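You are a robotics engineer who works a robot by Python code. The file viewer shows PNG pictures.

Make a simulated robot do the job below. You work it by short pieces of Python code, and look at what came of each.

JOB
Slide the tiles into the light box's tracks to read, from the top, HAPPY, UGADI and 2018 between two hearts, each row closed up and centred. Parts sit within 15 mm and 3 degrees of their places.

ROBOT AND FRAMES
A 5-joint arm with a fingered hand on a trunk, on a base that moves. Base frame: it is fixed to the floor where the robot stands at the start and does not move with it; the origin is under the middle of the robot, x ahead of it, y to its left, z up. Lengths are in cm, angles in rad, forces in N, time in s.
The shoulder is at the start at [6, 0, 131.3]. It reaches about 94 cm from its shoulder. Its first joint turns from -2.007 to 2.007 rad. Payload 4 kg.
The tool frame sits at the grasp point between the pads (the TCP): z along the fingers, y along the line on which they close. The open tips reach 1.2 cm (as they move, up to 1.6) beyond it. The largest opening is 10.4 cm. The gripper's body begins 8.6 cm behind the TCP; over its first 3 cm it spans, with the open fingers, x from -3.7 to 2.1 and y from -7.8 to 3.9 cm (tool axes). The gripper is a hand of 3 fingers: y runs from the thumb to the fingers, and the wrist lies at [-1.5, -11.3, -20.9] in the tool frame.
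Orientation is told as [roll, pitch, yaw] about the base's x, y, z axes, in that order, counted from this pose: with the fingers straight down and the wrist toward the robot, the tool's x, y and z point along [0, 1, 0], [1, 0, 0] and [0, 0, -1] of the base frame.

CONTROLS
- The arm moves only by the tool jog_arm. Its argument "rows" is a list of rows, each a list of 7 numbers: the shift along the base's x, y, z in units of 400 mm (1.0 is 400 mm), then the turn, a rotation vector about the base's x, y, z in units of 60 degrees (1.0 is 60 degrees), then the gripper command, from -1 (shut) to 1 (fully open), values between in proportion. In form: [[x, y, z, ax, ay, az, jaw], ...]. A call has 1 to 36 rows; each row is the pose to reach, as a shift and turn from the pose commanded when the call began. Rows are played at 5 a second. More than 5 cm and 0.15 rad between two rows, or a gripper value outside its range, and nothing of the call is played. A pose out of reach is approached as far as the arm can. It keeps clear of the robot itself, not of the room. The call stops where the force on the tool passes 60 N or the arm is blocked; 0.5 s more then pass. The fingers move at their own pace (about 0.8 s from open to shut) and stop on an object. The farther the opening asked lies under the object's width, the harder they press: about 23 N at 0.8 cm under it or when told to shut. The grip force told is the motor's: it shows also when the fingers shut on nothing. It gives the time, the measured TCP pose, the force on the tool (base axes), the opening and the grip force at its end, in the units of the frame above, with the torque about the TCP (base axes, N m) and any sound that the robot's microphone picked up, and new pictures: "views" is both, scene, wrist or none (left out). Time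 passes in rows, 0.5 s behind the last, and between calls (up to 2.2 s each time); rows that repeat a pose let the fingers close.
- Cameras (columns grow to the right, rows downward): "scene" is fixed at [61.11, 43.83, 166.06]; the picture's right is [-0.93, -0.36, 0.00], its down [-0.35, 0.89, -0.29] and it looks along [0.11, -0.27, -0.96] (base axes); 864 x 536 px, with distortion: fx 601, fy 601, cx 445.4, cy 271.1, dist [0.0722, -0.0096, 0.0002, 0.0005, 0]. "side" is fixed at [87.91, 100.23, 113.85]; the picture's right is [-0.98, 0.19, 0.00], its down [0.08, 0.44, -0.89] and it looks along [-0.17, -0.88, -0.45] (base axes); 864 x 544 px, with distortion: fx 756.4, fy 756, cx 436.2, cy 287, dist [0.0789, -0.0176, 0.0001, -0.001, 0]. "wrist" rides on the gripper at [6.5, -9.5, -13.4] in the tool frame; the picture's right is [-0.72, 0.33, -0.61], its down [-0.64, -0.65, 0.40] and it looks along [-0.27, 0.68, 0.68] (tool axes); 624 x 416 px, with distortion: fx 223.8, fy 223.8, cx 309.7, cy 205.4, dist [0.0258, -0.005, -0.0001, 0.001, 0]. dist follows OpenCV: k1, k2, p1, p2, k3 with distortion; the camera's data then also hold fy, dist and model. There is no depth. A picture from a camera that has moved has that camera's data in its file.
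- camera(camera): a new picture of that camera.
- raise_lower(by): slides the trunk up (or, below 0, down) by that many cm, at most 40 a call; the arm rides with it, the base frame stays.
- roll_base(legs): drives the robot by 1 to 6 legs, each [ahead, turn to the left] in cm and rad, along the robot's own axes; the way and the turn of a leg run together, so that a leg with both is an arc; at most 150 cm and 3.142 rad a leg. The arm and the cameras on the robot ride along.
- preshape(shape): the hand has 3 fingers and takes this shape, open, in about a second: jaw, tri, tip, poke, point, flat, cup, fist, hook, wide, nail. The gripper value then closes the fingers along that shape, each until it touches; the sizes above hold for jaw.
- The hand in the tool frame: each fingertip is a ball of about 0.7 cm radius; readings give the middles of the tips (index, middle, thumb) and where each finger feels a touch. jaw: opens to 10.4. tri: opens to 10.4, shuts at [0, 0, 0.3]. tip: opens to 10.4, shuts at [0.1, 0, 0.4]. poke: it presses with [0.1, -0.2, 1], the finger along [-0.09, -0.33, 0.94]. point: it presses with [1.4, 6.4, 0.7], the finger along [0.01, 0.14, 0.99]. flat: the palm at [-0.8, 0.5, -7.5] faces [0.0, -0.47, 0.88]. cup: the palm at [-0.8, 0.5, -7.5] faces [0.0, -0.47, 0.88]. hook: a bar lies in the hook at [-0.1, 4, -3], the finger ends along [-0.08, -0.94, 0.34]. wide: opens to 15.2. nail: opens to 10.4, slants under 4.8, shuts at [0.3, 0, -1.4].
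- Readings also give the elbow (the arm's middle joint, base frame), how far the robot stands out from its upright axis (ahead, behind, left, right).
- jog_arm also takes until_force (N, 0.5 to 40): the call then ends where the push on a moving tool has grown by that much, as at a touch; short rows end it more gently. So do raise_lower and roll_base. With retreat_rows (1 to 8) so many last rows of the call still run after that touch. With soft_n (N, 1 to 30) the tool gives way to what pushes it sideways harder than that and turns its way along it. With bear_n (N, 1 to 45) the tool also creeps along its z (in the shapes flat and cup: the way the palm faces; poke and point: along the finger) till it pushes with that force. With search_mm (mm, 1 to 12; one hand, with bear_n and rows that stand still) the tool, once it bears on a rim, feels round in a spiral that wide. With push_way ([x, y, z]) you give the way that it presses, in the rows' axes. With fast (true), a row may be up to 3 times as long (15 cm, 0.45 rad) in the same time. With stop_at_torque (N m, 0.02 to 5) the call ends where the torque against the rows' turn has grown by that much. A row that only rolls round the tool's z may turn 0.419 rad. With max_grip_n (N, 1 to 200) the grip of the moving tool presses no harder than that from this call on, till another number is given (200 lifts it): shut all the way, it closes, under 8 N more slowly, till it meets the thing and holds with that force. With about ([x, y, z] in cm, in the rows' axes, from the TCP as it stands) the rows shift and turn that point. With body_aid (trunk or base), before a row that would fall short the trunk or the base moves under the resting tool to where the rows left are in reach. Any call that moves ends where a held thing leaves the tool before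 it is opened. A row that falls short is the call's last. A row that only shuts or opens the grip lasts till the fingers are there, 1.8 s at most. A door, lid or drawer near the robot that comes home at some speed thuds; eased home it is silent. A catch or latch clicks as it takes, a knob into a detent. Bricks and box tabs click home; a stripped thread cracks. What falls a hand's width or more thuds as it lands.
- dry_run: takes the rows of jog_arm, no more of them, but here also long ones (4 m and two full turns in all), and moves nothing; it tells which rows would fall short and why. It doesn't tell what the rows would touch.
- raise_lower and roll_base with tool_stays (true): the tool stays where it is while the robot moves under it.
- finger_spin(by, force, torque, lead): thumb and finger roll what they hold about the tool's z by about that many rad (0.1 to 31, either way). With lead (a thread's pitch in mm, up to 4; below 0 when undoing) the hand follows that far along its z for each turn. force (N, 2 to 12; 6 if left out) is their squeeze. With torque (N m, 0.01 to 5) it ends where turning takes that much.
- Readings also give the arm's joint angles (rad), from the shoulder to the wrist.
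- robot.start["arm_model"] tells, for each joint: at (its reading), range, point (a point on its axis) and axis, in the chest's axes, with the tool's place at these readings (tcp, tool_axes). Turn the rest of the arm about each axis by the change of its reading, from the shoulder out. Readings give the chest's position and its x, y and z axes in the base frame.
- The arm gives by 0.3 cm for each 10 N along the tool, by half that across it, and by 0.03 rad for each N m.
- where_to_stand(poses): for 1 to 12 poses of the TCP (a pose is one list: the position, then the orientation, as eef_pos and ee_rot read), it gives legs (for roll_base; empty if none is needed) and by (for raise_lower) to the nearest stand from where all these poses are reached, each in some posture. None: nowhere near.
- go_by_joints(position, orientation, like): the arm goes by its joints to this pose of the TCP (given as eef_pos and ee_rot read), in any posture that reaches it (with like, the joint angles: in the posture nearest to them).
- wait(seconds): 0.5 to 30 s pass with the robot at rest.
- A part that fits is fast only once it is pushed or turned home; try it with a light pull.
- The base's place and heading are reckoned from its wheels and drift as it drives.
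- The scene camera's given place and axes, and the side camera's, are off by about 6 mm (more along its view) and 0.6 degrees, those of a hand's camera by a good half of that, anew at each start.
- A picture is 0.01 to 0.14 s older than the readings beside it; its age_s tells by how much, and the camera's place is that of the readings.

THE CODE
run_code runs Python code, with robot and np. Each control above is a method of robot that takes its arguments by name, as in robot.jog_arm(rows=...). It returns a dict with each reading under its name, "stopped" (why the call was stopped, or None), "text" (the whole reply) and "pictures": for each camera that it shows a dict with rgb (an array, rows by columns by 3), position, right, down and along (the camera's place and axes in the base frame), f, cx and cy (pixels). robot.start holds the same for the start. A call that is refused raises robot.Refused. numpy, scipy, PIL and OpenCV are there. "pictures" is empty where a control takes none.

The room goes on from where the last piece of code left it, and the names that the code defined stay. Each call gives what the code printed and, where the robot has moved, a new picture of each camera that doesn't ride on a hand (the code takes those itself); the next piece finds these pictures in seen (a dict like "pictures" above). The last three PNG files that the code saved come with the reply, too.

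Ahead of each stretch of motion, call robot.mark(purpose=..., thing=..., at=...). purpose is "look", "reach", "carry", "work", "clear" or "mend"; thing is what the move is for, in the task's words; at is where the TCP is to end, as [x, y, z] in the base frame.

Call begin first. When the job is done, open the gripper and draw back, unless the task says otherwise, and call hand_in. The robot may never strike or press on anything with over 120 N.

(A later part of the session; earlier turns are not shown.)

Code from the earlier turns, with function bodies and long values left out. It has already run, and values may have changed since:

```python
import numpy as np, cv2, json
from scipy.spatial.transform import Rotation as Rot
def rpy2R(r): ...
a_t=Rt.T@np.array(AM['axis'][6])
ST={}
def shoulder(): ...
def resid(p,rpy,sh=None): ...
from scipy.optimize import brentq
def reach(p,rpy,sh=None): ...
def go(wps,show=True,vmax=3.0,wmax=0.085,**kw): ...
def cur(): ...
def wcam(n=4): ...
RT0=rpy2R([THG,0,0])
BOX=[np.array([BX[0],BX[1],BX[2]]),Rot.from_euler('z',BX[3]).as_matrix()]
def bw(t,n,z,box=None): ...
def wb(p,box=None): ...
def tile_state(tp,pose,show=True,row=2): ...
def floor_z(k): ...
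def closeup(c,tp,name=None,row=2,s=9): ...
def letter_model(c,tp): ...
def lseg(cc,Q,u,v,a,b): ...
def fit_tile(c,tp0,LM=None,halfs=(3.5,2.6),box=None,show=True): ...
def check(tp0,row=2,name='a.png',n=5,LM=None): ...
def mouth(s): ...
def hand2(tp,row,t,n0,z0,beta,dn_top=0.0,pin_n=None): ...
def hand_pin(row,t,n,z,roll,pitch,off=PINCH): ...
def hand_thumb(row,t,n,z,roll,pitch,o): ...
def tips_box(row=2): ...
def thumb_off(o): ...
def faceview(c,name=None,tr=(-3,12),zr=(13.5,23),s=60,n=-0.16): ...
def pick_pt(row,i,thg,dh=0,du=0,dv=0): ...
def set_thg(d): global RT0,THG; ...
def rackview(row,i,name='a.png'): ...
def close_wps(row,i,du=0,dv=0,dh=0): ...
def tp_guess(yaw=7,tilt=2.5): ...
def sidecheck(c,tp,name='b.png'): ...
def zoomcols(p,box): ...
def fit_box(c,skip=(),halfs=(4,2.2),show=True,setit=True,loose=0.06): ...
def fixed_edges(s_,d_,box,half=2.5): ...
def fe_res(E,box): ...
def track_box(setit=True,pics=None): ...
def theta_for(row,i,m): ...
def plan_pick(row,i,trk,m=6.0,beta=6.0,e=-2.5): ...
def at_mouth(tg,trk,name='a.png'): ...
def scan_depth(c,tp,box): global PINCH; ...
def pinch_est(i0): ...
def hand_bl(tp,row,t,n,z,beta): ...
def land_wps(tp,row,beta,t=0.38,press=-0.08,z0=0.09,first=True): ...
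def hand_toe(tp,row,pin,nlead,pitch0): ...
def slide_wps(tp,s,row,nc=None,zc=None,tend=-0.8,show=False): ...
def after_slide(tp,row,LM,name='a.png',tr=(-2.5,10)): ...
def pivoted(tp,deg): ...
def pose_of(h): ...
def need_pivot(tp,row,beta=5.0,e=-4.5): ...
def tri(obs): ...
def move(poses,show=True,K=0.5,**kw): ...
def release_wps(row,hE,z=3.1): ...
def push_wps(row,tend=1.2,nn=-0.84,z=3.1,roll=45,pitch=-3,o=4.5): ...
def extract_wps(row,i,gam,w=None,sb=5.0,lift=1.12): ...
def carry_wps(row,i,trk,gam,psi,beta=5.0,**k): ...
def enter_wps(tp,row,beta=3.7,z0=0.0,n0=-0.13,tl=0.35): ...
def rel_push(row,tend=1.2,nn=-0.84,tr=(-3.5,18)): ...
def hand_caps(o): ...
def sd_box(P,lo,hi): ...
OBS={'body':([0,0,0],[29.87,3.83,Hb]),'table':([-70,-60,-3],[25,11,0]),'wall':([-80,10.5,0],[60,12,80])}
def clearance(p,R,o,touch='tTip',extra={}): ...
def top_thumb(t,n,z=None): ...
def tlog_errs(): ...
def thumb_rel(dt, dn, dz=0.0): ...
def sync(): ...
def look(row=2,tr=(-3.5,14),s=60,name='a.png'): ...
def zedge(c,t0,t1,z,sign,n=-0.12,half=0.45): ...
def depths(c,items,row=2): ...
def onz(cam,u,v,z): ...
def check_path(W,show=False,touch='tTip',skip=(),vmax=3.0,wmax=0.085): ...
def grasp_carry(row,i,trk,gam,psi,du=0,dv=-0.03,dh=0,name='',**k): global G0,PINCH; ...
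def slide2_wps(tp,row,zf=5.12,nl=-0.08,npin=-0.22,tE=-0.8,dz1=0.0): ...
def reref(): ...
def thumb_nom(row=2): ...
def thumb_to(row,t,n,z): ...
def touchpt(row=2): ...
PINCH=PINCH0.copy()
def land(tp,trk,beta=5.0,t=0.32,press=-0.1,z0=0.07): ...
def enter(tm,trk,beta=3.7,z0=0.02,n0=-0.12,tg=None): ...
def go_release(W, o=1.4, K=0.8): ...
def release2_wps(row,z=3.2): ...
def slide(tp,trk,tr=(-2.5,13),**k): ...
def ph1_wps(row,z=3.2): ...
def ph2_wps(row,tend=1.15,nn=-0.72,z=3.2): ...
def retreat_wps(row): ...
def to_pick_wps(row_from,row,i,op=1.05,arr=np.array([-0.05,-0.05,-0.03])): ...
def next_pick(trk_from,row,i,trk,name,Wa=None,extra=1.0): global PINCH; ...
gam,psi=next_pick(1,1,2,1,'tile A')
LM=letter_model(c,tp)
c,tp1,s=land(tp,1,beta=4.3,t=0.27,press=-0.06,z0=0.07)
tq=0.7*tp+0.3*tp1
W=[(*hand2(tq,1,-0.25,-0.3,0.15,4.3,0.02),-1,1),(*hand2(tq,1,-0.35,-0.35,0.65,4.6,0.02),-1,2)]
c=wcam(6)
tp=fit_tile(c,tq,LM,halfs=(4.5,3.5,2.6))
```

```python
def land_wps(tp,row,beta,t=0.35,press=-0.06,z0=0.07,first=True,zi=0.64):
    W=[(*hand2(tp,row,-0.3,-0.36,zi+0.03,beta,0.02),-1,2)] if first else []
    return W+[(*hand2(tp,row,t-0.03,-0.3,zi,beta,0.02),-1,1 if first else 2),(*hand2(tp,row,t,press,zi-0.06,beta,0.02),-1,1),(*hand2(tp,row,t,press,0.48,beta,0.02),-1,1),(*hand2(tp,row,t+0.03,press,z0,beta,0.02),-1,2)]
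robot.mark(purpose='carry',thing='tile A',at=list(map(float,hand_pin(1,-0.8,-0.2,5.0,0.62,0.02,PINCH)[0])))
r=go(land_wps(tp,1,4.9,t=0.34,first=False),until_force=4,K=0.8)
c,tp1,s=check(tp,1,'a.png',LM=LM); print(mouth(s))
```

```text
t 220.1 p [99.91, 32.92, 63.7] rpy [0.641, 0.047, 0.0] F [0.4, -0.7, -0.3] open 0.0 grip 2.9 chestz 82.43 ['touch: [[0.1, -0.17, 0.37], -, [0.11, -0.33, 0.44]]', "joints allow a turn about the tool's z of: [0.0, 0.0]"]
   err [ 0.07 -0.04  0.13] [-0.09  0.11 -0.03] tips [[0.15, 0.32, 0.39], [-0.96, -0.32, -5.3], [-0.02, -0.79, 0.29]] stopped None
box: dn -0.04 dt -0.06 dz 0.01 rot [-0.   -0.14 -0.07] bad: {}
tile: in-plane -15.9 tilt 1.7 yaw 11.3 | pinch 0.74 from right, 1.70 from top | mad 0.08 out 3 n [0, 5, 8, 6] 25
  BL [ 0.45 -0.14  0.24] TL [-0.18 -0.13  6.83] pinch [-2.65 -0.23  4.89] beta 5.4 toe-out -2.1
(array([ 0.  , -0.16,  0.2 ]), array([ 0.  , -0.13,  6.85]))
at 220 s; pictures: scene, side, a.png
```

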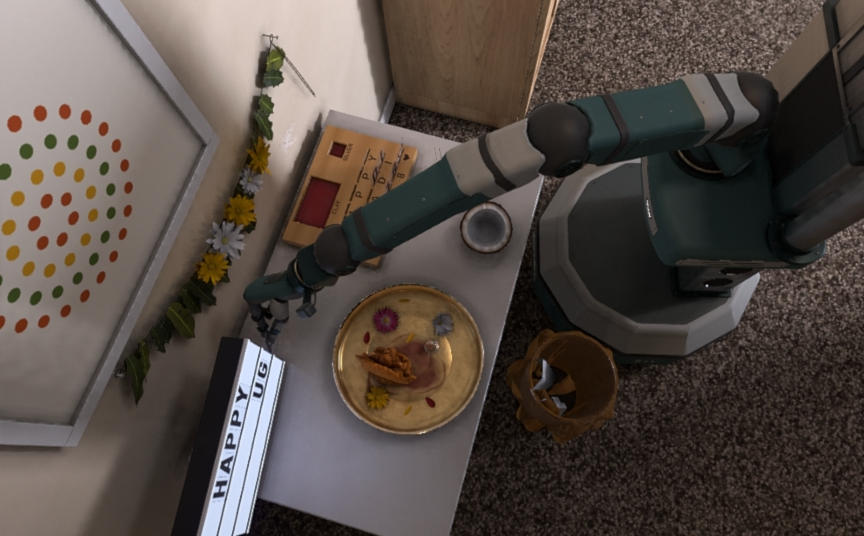

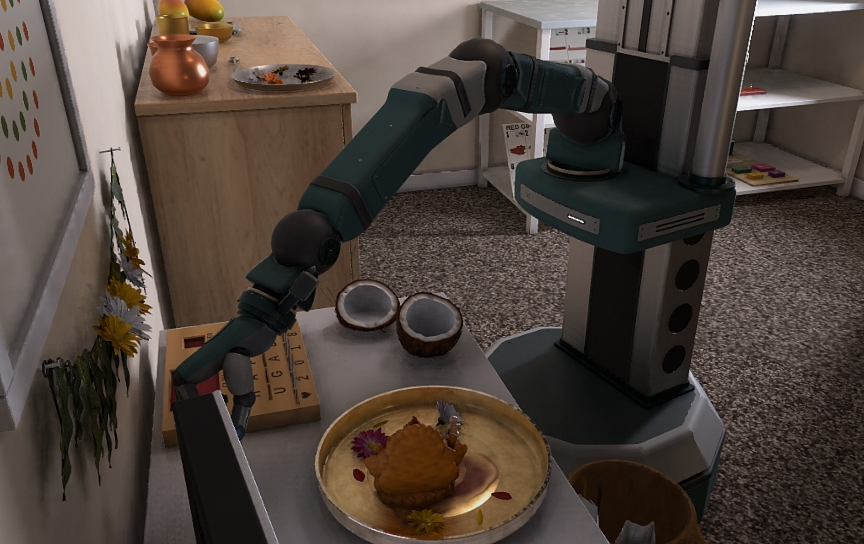

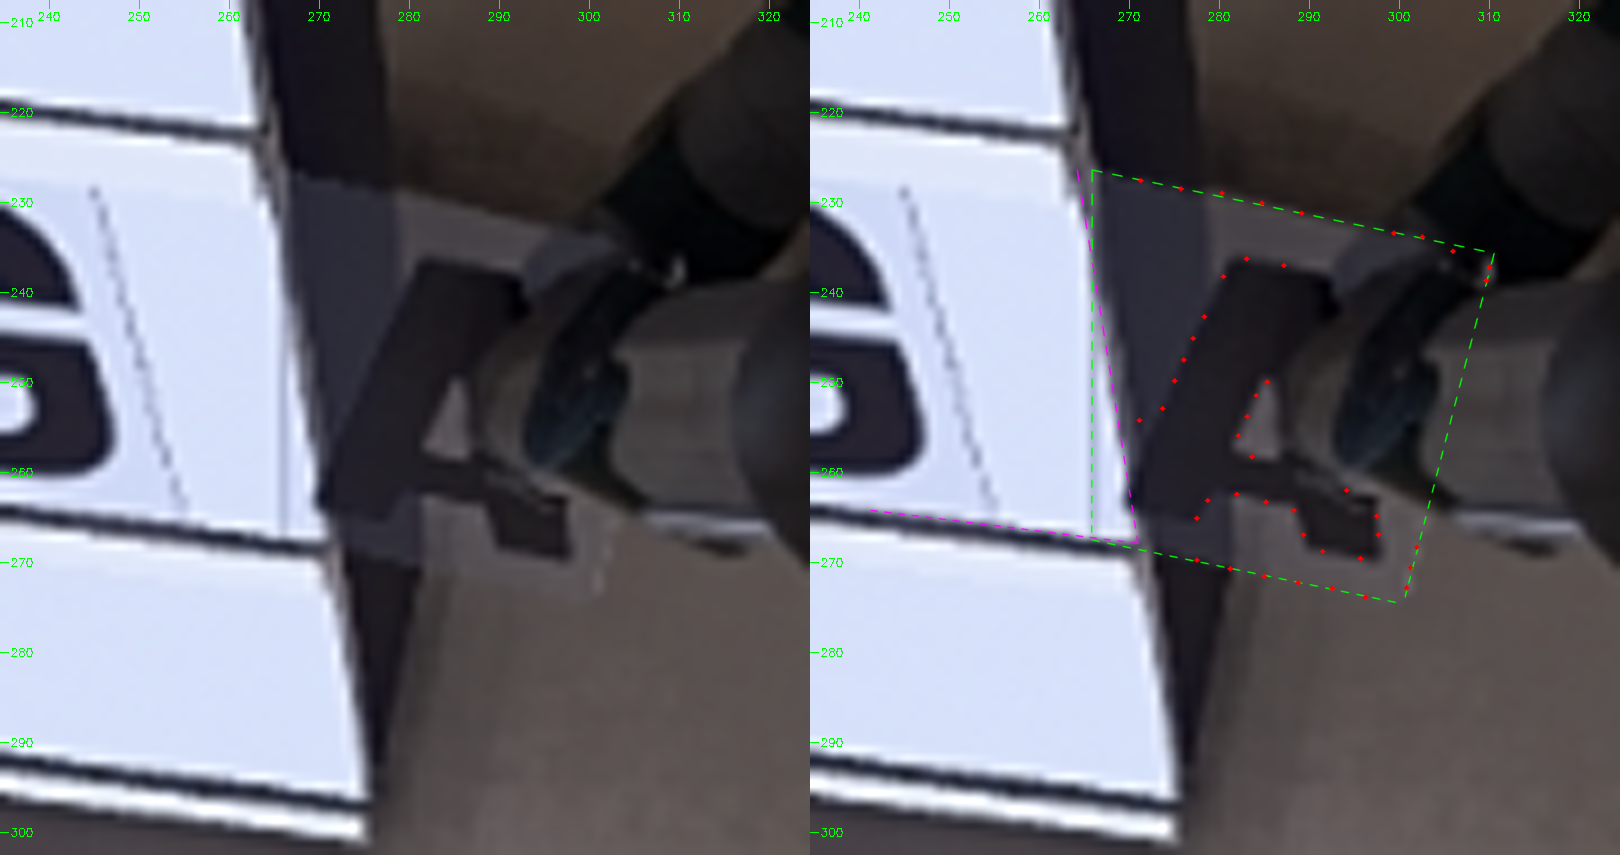

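```python
c,tp2,s=enter(0.5*tp+0.5*tp1,1,beta=3.6,z0=0.07,n0=-0.16)
```

```text
t 221.3 p [99.94, 33.37, 63.72] rpy [0.62, 0.041, 0.024] F [0.6, -1.1, 2.7] open 0.0 grip 2.7 chestz 82.43 ['touch: [[0.18, -0.16, 0.34], -, [0.06, -0.28, 0.35]]', "joints allow a turn about the tool's z of: [0.0, 0.0]"]
   err [ 0.09 -0.01  0.08] [ 0.37 -0.02 -0.21] tips [[0.15, 0.32, 0.39], [-0.96, -0.32, -5.3], [-0.02, -0.79, 0.29]] stopped None
box: dn -0.02 dt 0.04 dz 0.06 rot [ 0.06 -0.13  0.01] bad: {}
tile: in-plane -15.4 tilt 1.9 yaw 11.7 | pinch 0.75 from right, 1.74 from top | mad 0.09 out 3 n [0, 5, 7, 5] 23
  BL [ 0.72 -0.15  0.24] TL [ 0.17 -0.13  6.84] pinch [-2.31 -0.15  4.89] beta 4.7 toe-out -0.3
(array([ 0.  , -0.15,  0.18]), array([ 0.  , -0.13,  6.83]))
at 221 s; pictures: scene, side, a.png, b.png
```

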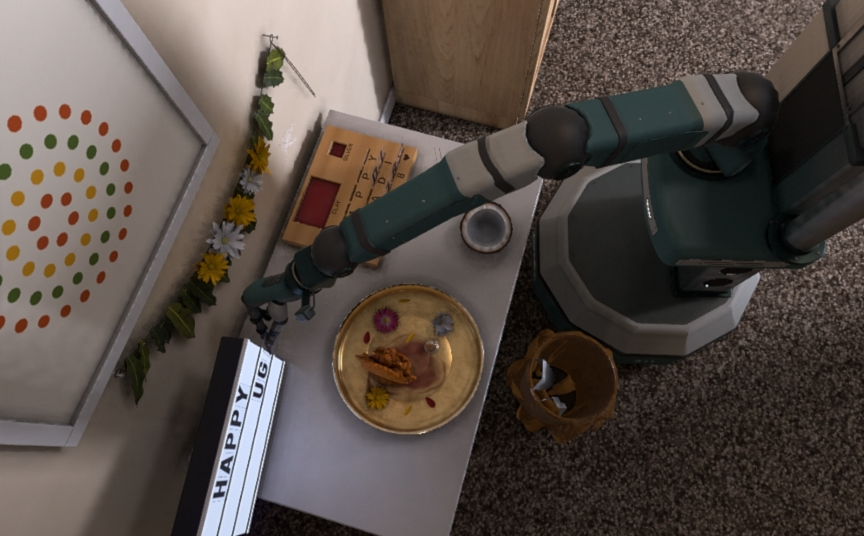

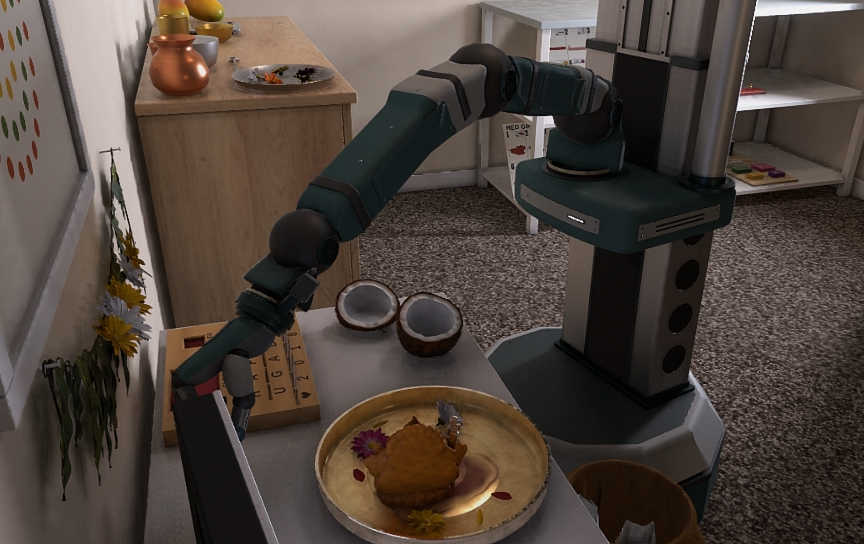

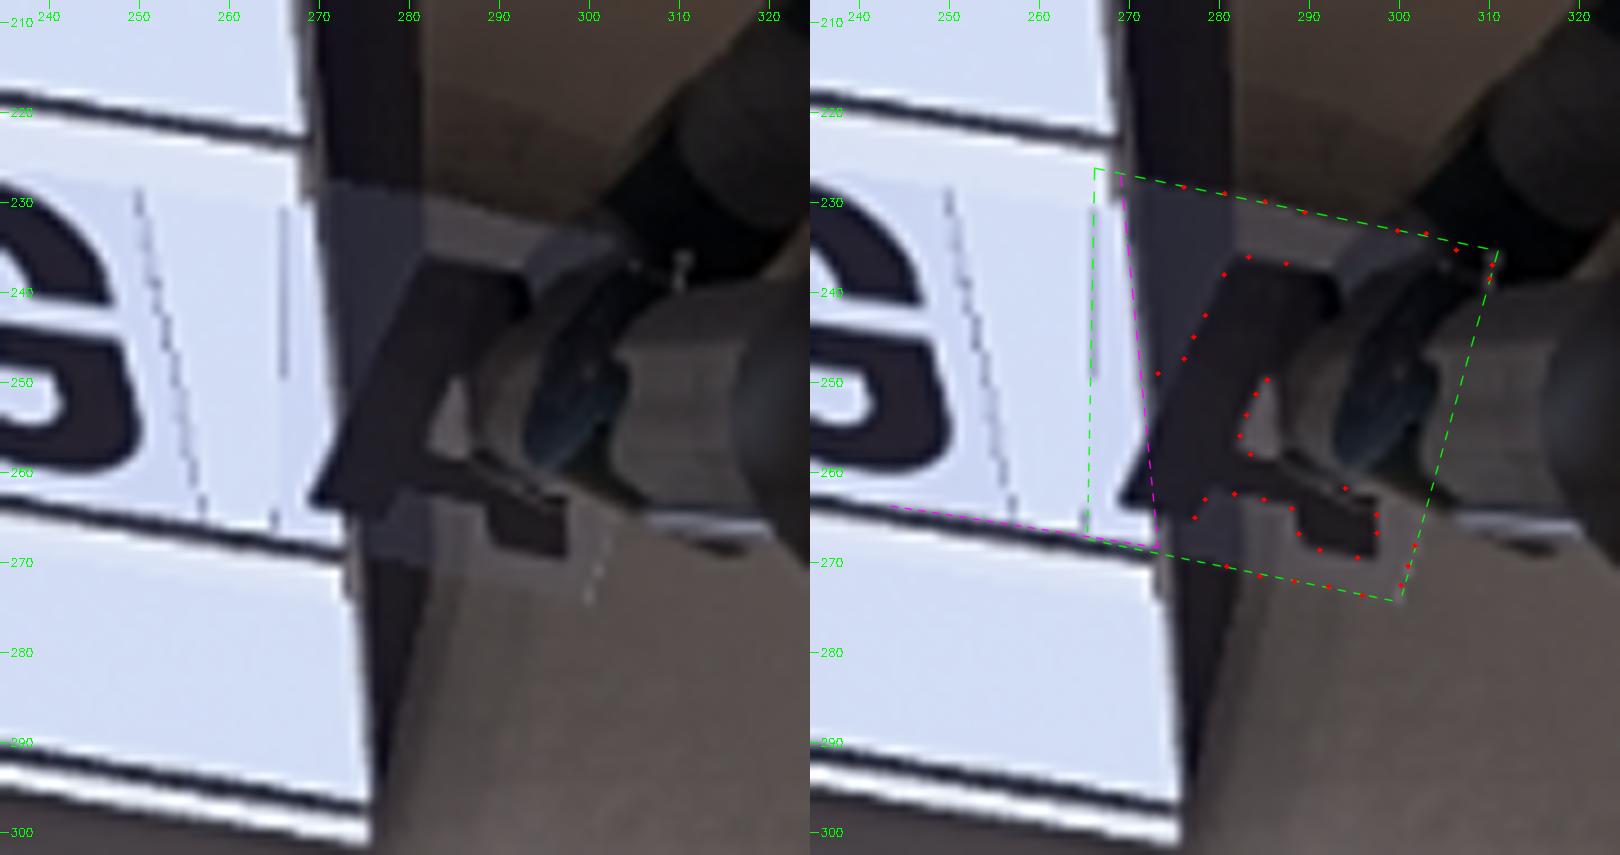

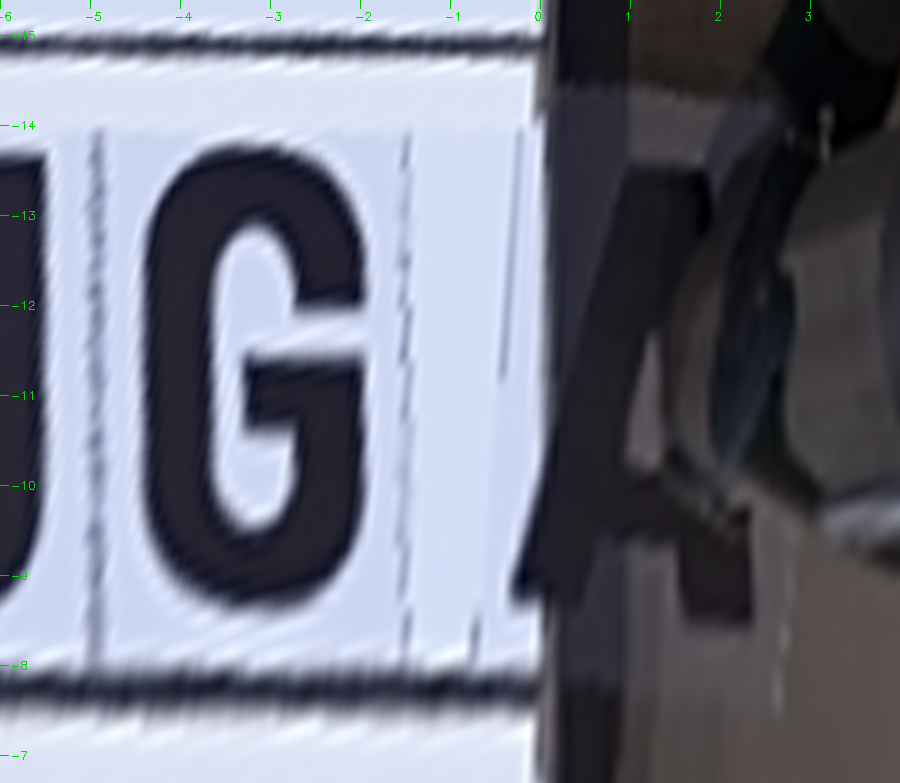

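```python
def relax(tpa,tpb,f):
    # tile pose tpb with its angles moved by the share f toward those of tpa, about the pinch
    tq=tpb.copy(); tq[3:]=f*tpa[3:]+(1-f)*tpb[3:]; pinA=RT0@PINCH
    tq[:3]=pinA+Rot.from_euler('xyz',tq[3:]).as_matrix()@Rot.from_euler('xyz',tpb[3:]).as_matrix().T@(tpb[:3]-pinA); return tq
tq=relax(tp,tp2,0.45)
c,tp3,s=slide(tq,1,nl=-0.14,npin=-0.25,zf=5.24,dz1=0.0,tr=(-2.5,11)); track_box(False);
```

```text
BL [ 1.3  -0.14  0.36] TL [ 0.56 -0.14  6.94] pinch [-1.86 -0.29  4.92] beta 6.4 toe-out -3.2
  BL [ 2.34 -0.14  0.43] TL [ 1.63 -0.14  7.01] pinch [-0.8  -0.25  5.  ] beta 6.2 toe-out -2.4
t 222.7 p [99.62, 34.97, 63.86] rpy [0.652, 0.05, 0.014] F [-1.0, -0.9, 3.8] open 0.0 grip 3.6 chestz 82.43 ['touch: [[0.11, -0.08, 0.42], -, [0.24, -0.29, 0.42]]', "joints allow a turn about the tool's z of: [0.0, 0.0]"]
   err [ 0.12  0.1  -0.01] [-0.12  0.11  0.08] tips [[0.15, 0.32, 0.39], [-0.96, -0.32, -5.3], [-0.02, -0.79, 0.29]] stopped None
box: dn 0.03 dt 0.02 dz 0.05 rot [ 0.06 -0.18 -0.01] bad: {}
tile: in-plane -22.0 tilt 1.6 yaw 11.3 | pinch 0.74 from right, 1.76 from top | mad 0.06 out 2 n [0, 5, 3, 2] 24
  BL [ 1.94 -0.1   0.14] TL [ 1.93 -0.07  6.76] pinch [-0.71 -0.15  5.01] beta 0.0 toe-out -1.5
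(array([ 0.  , -0.16,  0.14]), array([ 0.  , -0.12,  6.76]))
box moved: n 0.534 t 1.715 yaw 0.65 {}
at 223 s; pictures: scene, side, a.png
```

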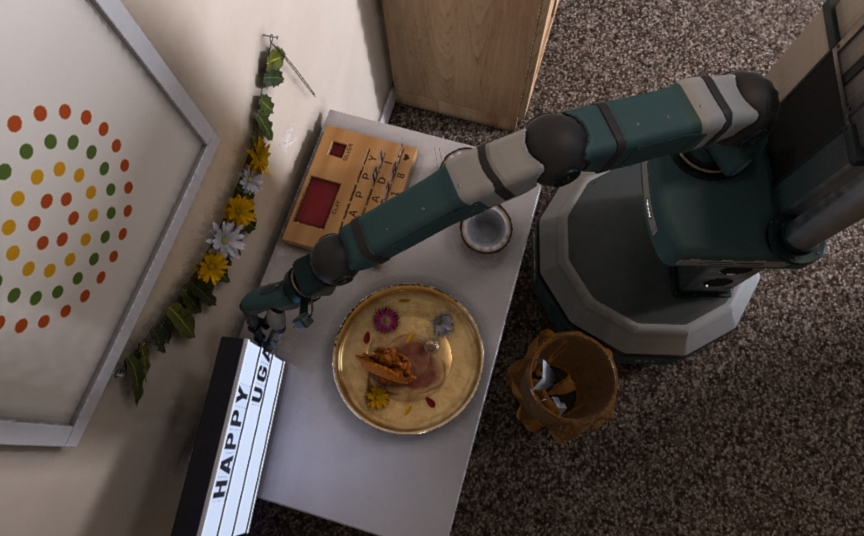

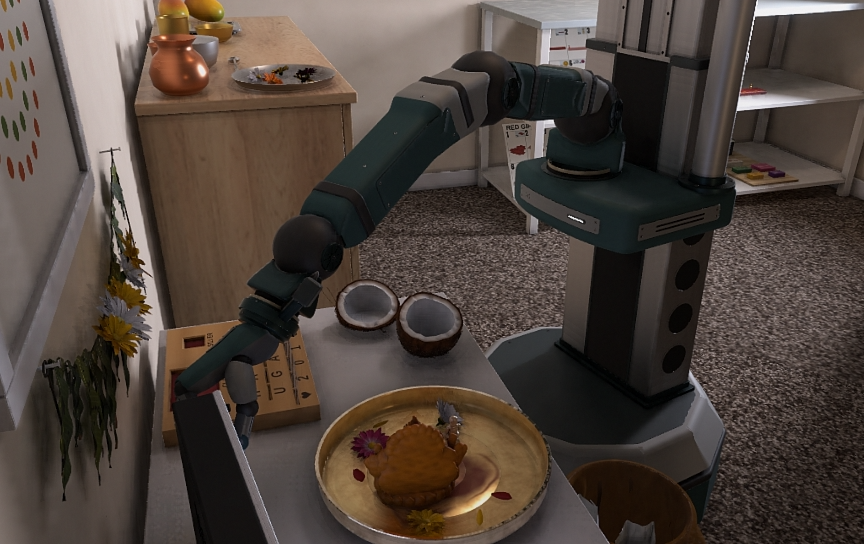

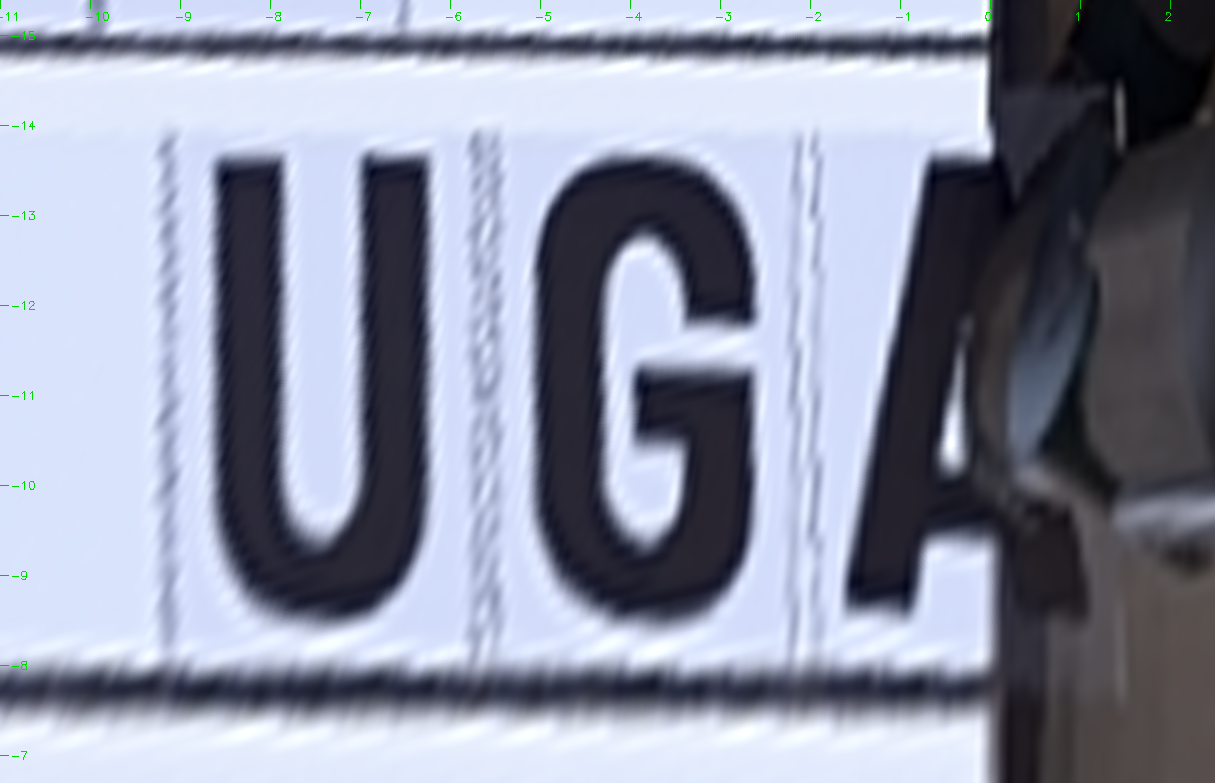

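```python
def meas(c,row,items):
    cam=wb(c['position']); out={}
    for nm,tt,zt,tb,zb in items:
        a=zedge(c,*tt,zt,1); b=zedge(c,*tb,zb,-1); out[nm]=(round(float(a),3),round(float(b),3),round(float(a+b)/2,3))
    print(out,'slope %.2f'%((cam[2]-floor_z(row)-3.4)/-cam[1]))
meas(c,1,[('U',(6.35,6.8),13.68,(7.3,7.6),8.55),('G',(3.7,4.0),13.68,(3.65,3.95),8.55)])
tq=relax(tp,tp3,0.5); tq[3]=tp3[3]; sync()
h=hand_toe(tq,1,(-0.76,-0.25,5.06),-0.24,ST['ee_rot'][1]); print(np.degrees(h[1:]),np.degrees(ST['ee_rot']))
r=go([(*h,-1,2)],K=0.8); c,tp4,s=after_slide(tp3,1,LM,'b.png',tr=(-2.5,11))
```

```text
{'U': (13.657, 8.503, 11.08), 'G': (13.662, 8.487, 11.074)} slope 1.74
[34.51  2.02] [37.36  2.86  0.8 ]
t 223.6 p [99.4, 34.94, 63.96] rpy [0.605, 0.036, 0.053] F [0.2, 1.0, 0.1] open 0.0 grip 3.4 chestz 82.42 ['touch: [[0.16, -0.09, 0.4], -, [0.06, -0.29, 0.32]]', "joints allow a turn about the tool's z of: [0.0, 0.0]"]
   err [-0.12  0.03 -0.01] [ 0.16  0.06 -0.08] tips [[0.15, 0.32, 0.39], [-0.96, -0.32, -5.3], [-0.02, -0.79, 0.29]] stopped None
box: dn -0.06 dt -0.02 dz 0.04 rot [ 0.04 -0.11 -0.22] bad: {'back': -0.49}
tile: in-plane -18.5 tilt 0.1 yaw 7.5 | pinch 0.75 from right, 1.74 from top | mad 0.11 out 1 n [0, 5, 3, 2] 24
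  BL [ 2.03 -0.11  0.21] TL [ 1.95 -0.14  6.83] pinch [-0.67 -0.27  5.05] beta 0.7 toe-out -2.9
(array([ 0.  , -0.22,  0.18]), array([ 0.  , -0.24,  6.8 ]))
at 224 s; pictures: scene, side, b.png
```

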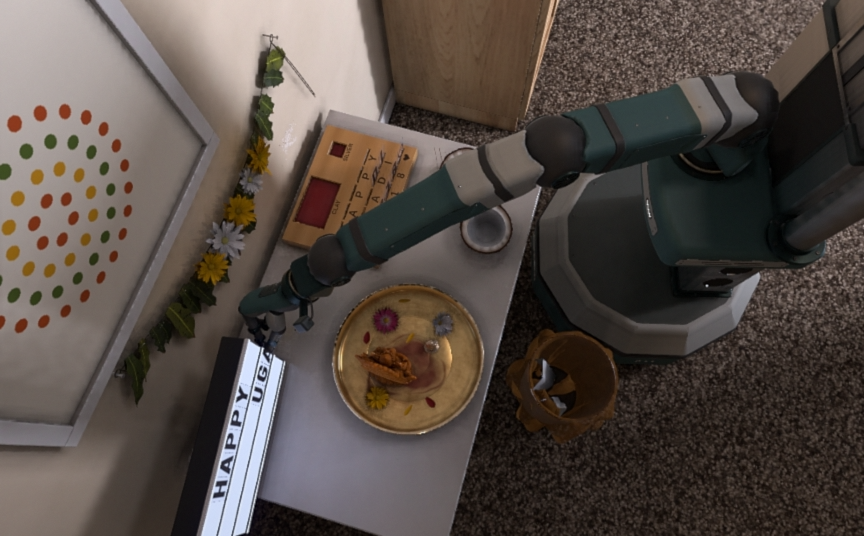

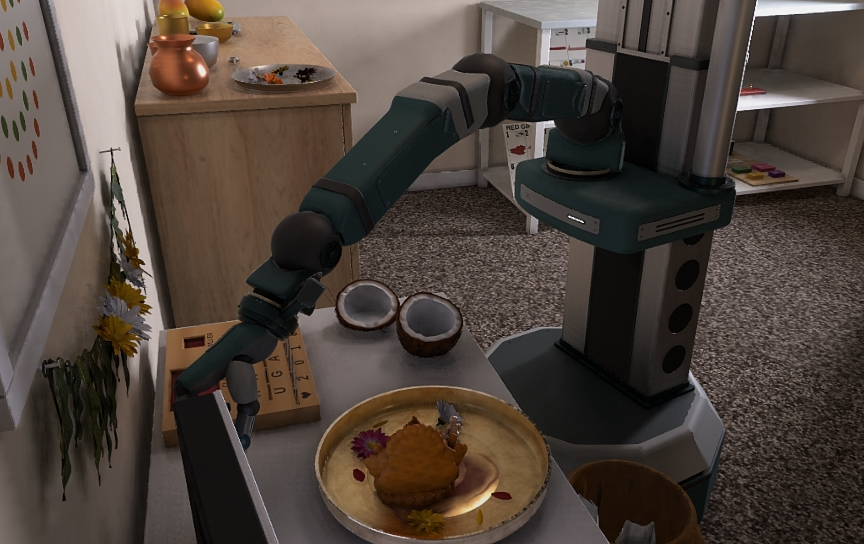

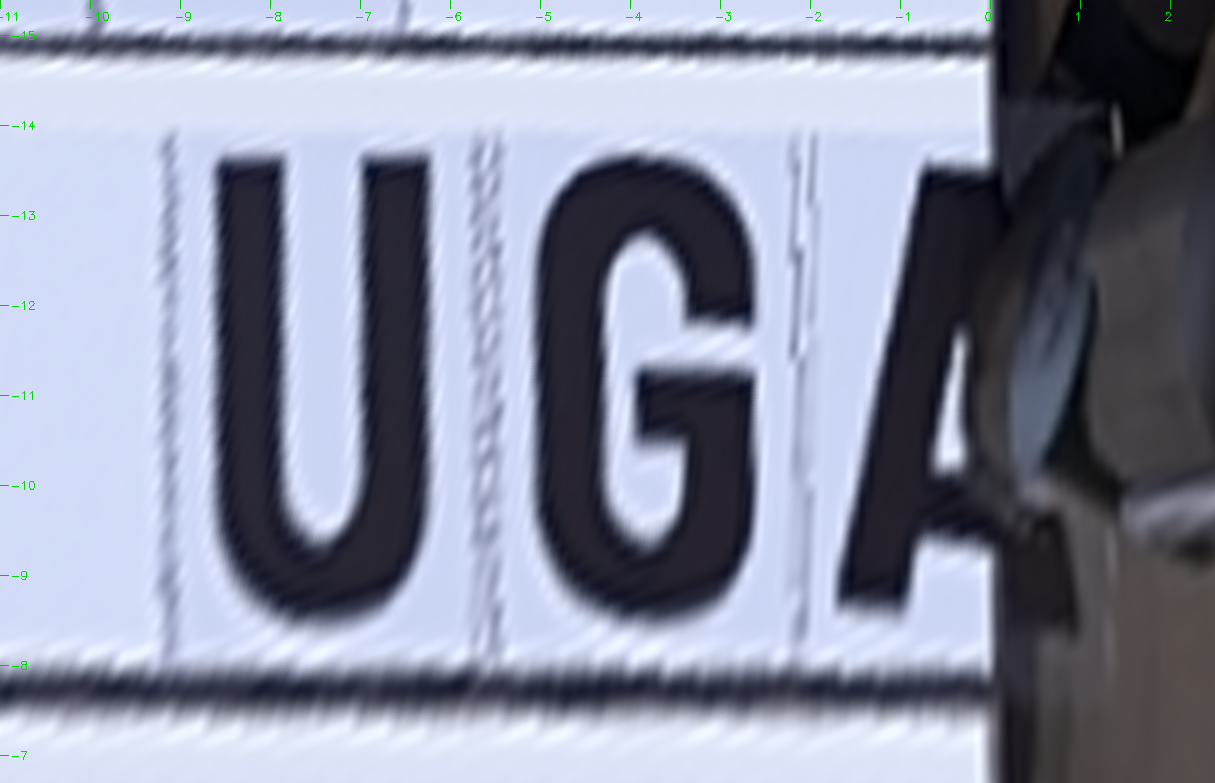

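```python
robot.mark(purpose='work',thing='tile A',at=list(map(float,hand_thumb(1,1.15,-0.72,3.2,45,-3,4.5)[0])))
W=release2_wps(1); W[-1]=(*hand_thumb(1,-2.8,-0.6,3.2,45,-3,4.5),2)
r=go_release(W); track_box(True); c=look(1,tr=(-4,11),s=90); print(thumb_nom(1),wb(c['position']))
meas(c,1,[('U',(6.35,6.8),13.68,(7.3,7.6),8.55),('G',(3.7,4.0),13.68,(3.65,3.95),8.55),('A',(0.3,0.6),13.6,(1.1,1.5),8.6)])
```

```text
t 226.3 p [102.1, 32.55, 62.17] rpy [0.781, -0.052, -0.051] F [-0.4, 0.9, 0.3] open 4.29 grip 0.0 chestz 82.43 ["joints allow a turn about the tool's z of: [0.0, 0.0]"]
   err [-0.21 -0.09 -0.  ] rows 7 time 2.7 None
box moved: n 0.477 t 1.718 yaw 0.51 {'d_R': 0.27}
box: dn -0.04 dt -0.08 dz 0.04 rot [ 0.07 -0.28 -0.08] bad: {'face1': 0.86}
[[-4.48  4.95  3.5 ]
 [-7.55  0.55  6.21]
 [-2.8  -0.79  3.24]]
[-2.82 -0.8   3.2 ] [-5.78 -9.71 24.84]
{'U': (13.691, 8.481, 11.086), 'G': (13.706, 8.495, 11.101), 'A': (13.588, 8.606, 11.097)} slope 1.42
at 226 s; pictures: scene, side, a.png
```

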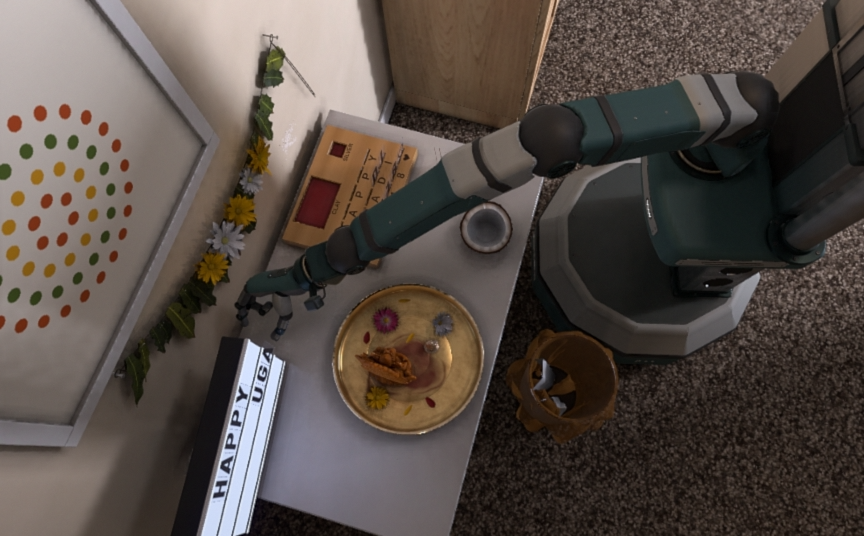

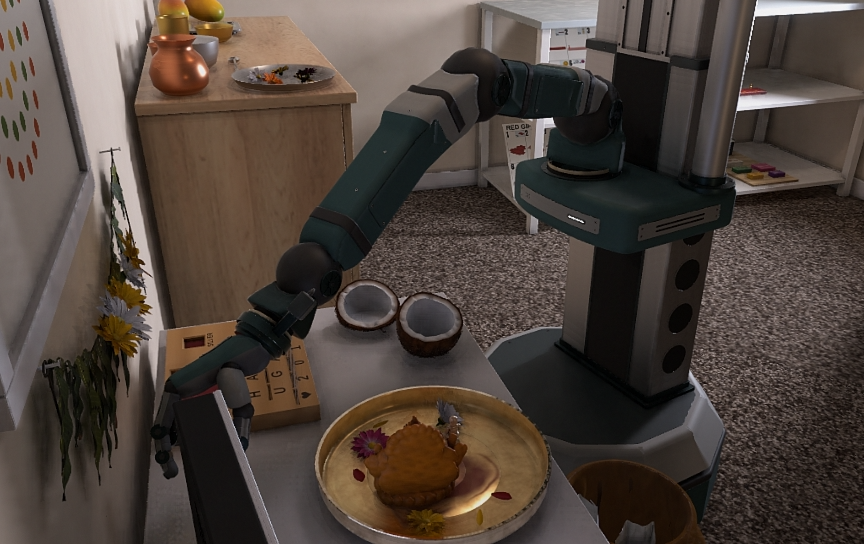

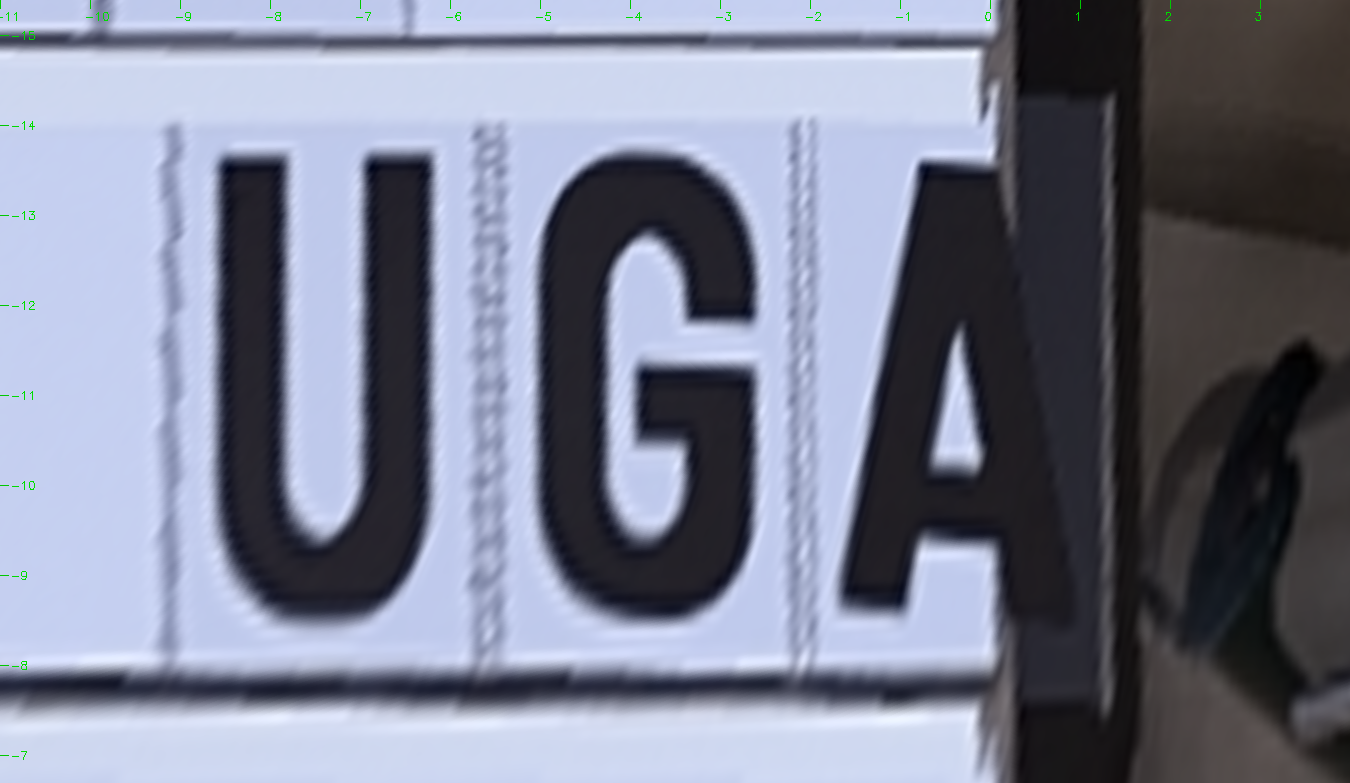

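```python
W=[(*hand_thumb(1,-2.25,-0.5,3.2,45,-3,4.5),1),(*hand_thumb(1,-1.75,-0.2,3.2,45,-3,4.5),1),(*hand_thumb(1,-1.0,-0.2,3.2,45,-3,4.5),2)]
r=go(W,until_force=5,K=0.8); c=look(1,tr=(-4,12),s=90); print(thumb_nom(1))
```

```text
t 227.8 p [102.6, 34.39, 62.04] rpy [0.783, -0.047, -0.039] F [-0.1, -0.1, -0.5] open 4.32 grip 0.1 chestz 82.43 ["joints allow a turn about the tool's z of: [0.0, 0.0]"]
   err [ 0.23 -0.09 -0.2 ] [-0.15  0.3  -0.08] tips [[0.03, 2.93, 0.29], [-0.92, -0.32, -4.68], [0.07, -3.06, 0.29]] stopped None
box: dn 0.01 dt -0.09 dz -0.01 rot [ 0.01 -0.24  0.01] bad: {}
[[-2.72  5.73  3.34]
 [-5.85  1.37  6.06]
 [-1.11 -0.03  3.11]]
[-1.12 -0.04  3.07]
at 228 s; pictures: scene, side, a.png
```

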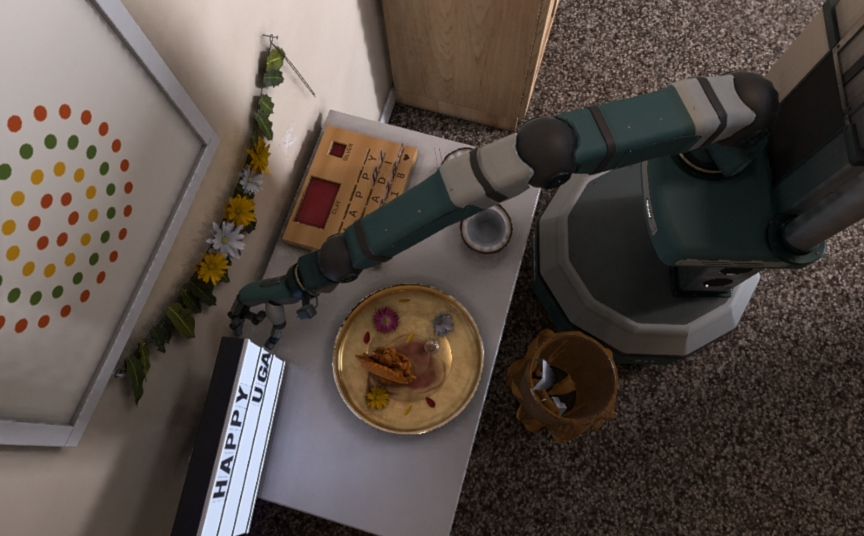

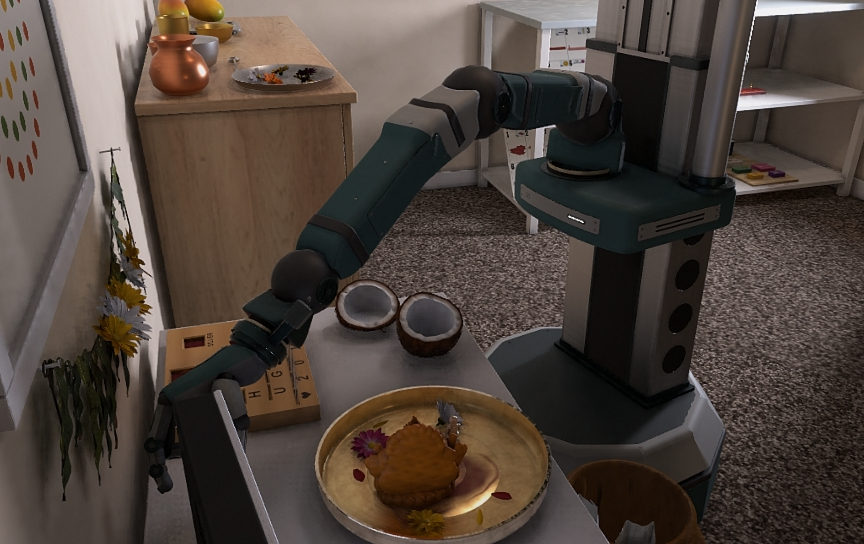

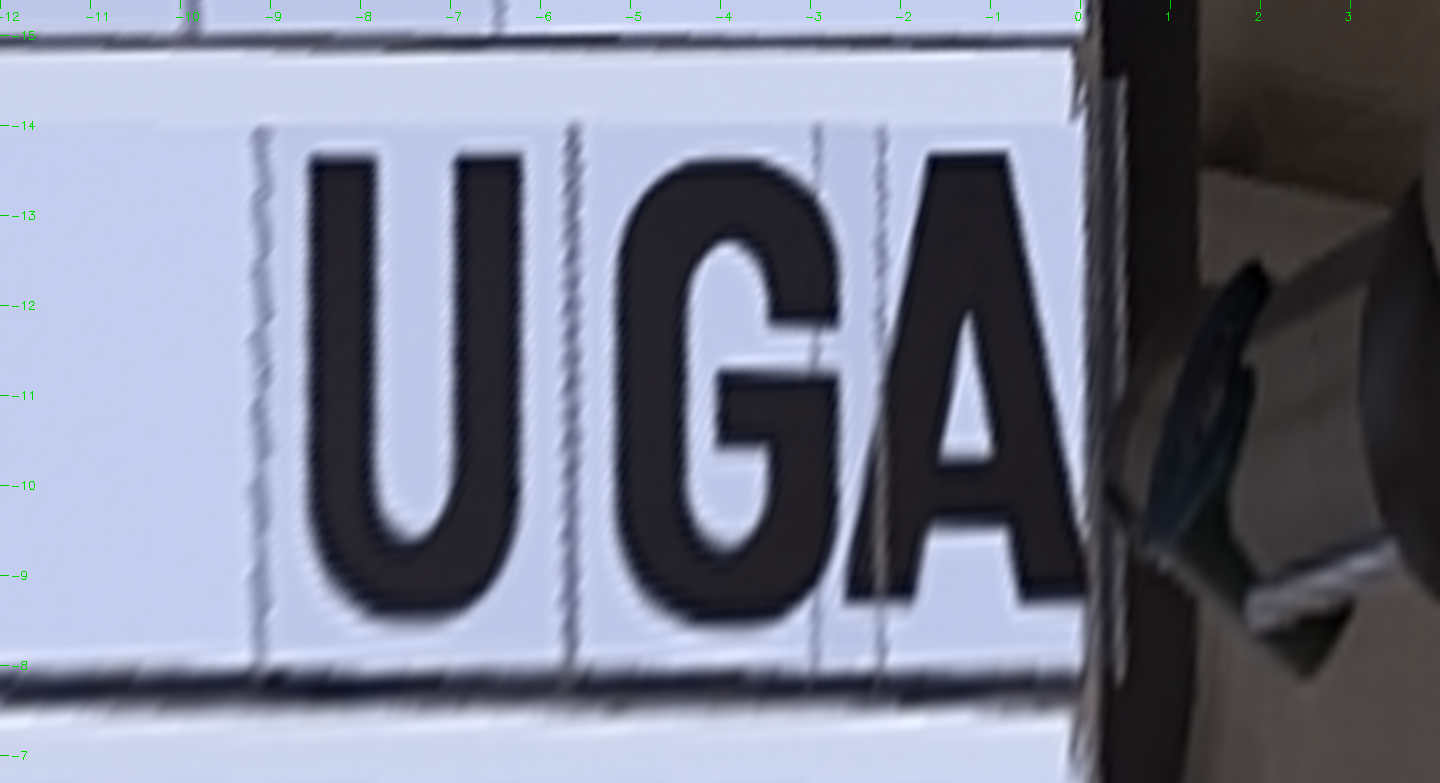

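```python
def R2rpy(R):
    return Rot.from_matrix(R@rpy2R([0,0,0]).T).as_euler('xyz')
print(R2rpy(rpy2R([0.3,-0.2,0.5])))
def hand_axis(pb,phi,rho,off):
    # hand pose with the wrist axis sloping phi below the horizontal and rolled rho about it; the point off (tool frame) lies at pb
    sh=shoulder(); az=np.arctan2(pb[1]-sh[1],pb[0]-sh[0])
    a=a_t/np.linalg.norm(a_t); x=np.array([1.,0,0]); T=np.c_[a,x,np.cross(a,x)]
    def mk(az):
        R=Rot.from_euler('ZYX',[az,np.radians(phi),np.radians(rho)]).as_matrix()@T.T; return pb-R@off,R
    az=brentq(lambda z:resid(mk(z)[0],R2rpy(mk(z)[1])),az-0.4,az+0.4); p,R=mk(az); return p,R2rpy(R)
p,R=cur(); aw=R@a_t; print('now phi',np.degrees(np.arcsin(-aw[2])),'rho',np.degrees(ST['joint angles'][6]))
nhat=BOX[1][:,0]
IT0=np.array([0.12,0.58,0.38]); TT0=np.array([0,-0.62,0.3])
for trk,t in ((1,4),(1,12),(0,6)):
  print('track',trk,'t',t)
  for phi in (5,15,25,35,45):
    for rho in (20,0,-20,-40):
        p,q=hand_axis(bw(t,-0.8,floor_z(trk)+3.4),phi,rho,IT0); R=rpy2R(q)
        cl=[x for x in clearance(p,R,0.0,'iTip') if x[0]!=('iTip','body')]
        if cl[0][1]>0.0: print('  phi',phi,'rho',rho,'rpy',np.round(np.degrees(q)),'n in tool',np.round(R.T@nhat,2),'reach %.1f'%reach(p,q),cl[:3])
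```

```text
[ 0.3 -0.2  0.5]
now phi 32.49675274785958 rho 56.60823015892534
track 1 t 4
  phi 25 rho -40 rpy [-38. -17.  80.] n in tool [-0.66  0.38  0.65] reach 65.6 [(('mMid', 'rail2'), 0.14), (('mProx', 'rail2'), 0.14), (('cam', 'idol'), 0.23)]
track 1 t 12
  phi 15 rho -20 rpy [-24. -35.  70.] n in tool [-0.65  0.45  0.62] reach 68.8 [(('mMid', 'rail2'), 0.05), (('mProx', 'rail2'), 0.05), (('mMid', 'body'), 0.17)]
  phi 25 rho -40 rpy [-38. -17.  84.] n in tool [-0.69  0.31  0.65] reach 70.3 [(('mMid', 'rail2'), 0.27), (('mProx', 'rail2'), 0.27), (('tTip', 'body'), 0.44)]
track 0 t 6
at 228 s; pictures: none, as the robot has not moved
```

```python
_hand_caps=hand_caps
def hand_caps(o):
    if o!='point': return _hand_caps(o)
    C=[x for x in _hand_caps(0.0) if x[4][0]!='i']
    it=np.array([1.39,6.3,0.0]); iD=np.array([1.35,6.05,-1.7]); iP=np.array([1.1,5.4,-4.0]); iM=np.array([0.6,3.2,-8.0])
    return [(it,iD,0.7,0.8,'iTip'),(iD,iP,0.9,0.95,'iMid'),(iP,iM,0.95,1.2,'iProx')]+C
def itip(o): return hand_caps(o)[0][0]
OBS['plate']=([-17.8,-37.6,0],[10,-9.6,4.2])
Rstd=cur()[1]
def score(trk,ts,o,phi,rho,z):
    m=9; info=None
    for t in ts:
        p,q=hand_axis(bw(t,-0.8,floor_z(trk)+z),phi,rho,itip(o)); R=rpy2R(q)
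        if reach(p,q)>69.3: return -9,None
        for k,v in clearance(p,R,o,'iTip'):
            w=v/(0.4 if k[1][:4] in('body','rail') else 1.5)
            if k==('iTip','body'): w=(v+0.0)/0.4
            if w<m: m=w; info=(k,v,t)
    return m,(info,np.round(np.degrees(q)),round(np.degrees(Rot.from_matrix(R@Rstd.T).magnitude())),round(reach(p,q),1))
for trk,ts in ((1,(2.5,13)),(0,(0.5,6.5))):
    for o in (0.0,3.0,5.5,8.0,'point'):
        res=[]
        for phi in (10,20,30,40,50,60):
            for rho in (50,30,10,-10,-30,-50):
                try: m,i=score(trk,ts,o,phi,rho,3.0)
                except ValueError: continue
                if m>0.6: res.append((round(m,2),phi,rho,i))
        print('track',trk,'o',o)
        for x in sorted(res,key=lambda x:-min(x[0],1.3)+x[3][2]/300)[:3]: print('    ',x)
```

```text
track 1 o 0.0
track 1 o 3.0
track 1 o 5.5
track 1 o 8.0
track 1 o point
     (1.1, 30, -10, ((('iTip', 'body'), 0.44, 13), array([ -9., -22.,  58.]), 72, np.float64(67.3)))
     (0.87, 30, 10, ((('iTip', 'body'), 0.35, 13), array([  9., -22.,  41.]), 53, np.float64(66.9)))
     (0.72, 30, 30, ((('iTip', 'body'), 0.29, 13), array([ 27., -17.,  26.]), 34, np.float64(66.6)))
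track 0 o 0.0
track 0 o 3.0
track 0 o 5.5
track 0 o 8.0
track 0 o point
at 228 s; pictures: none, as the robot has not moved
```

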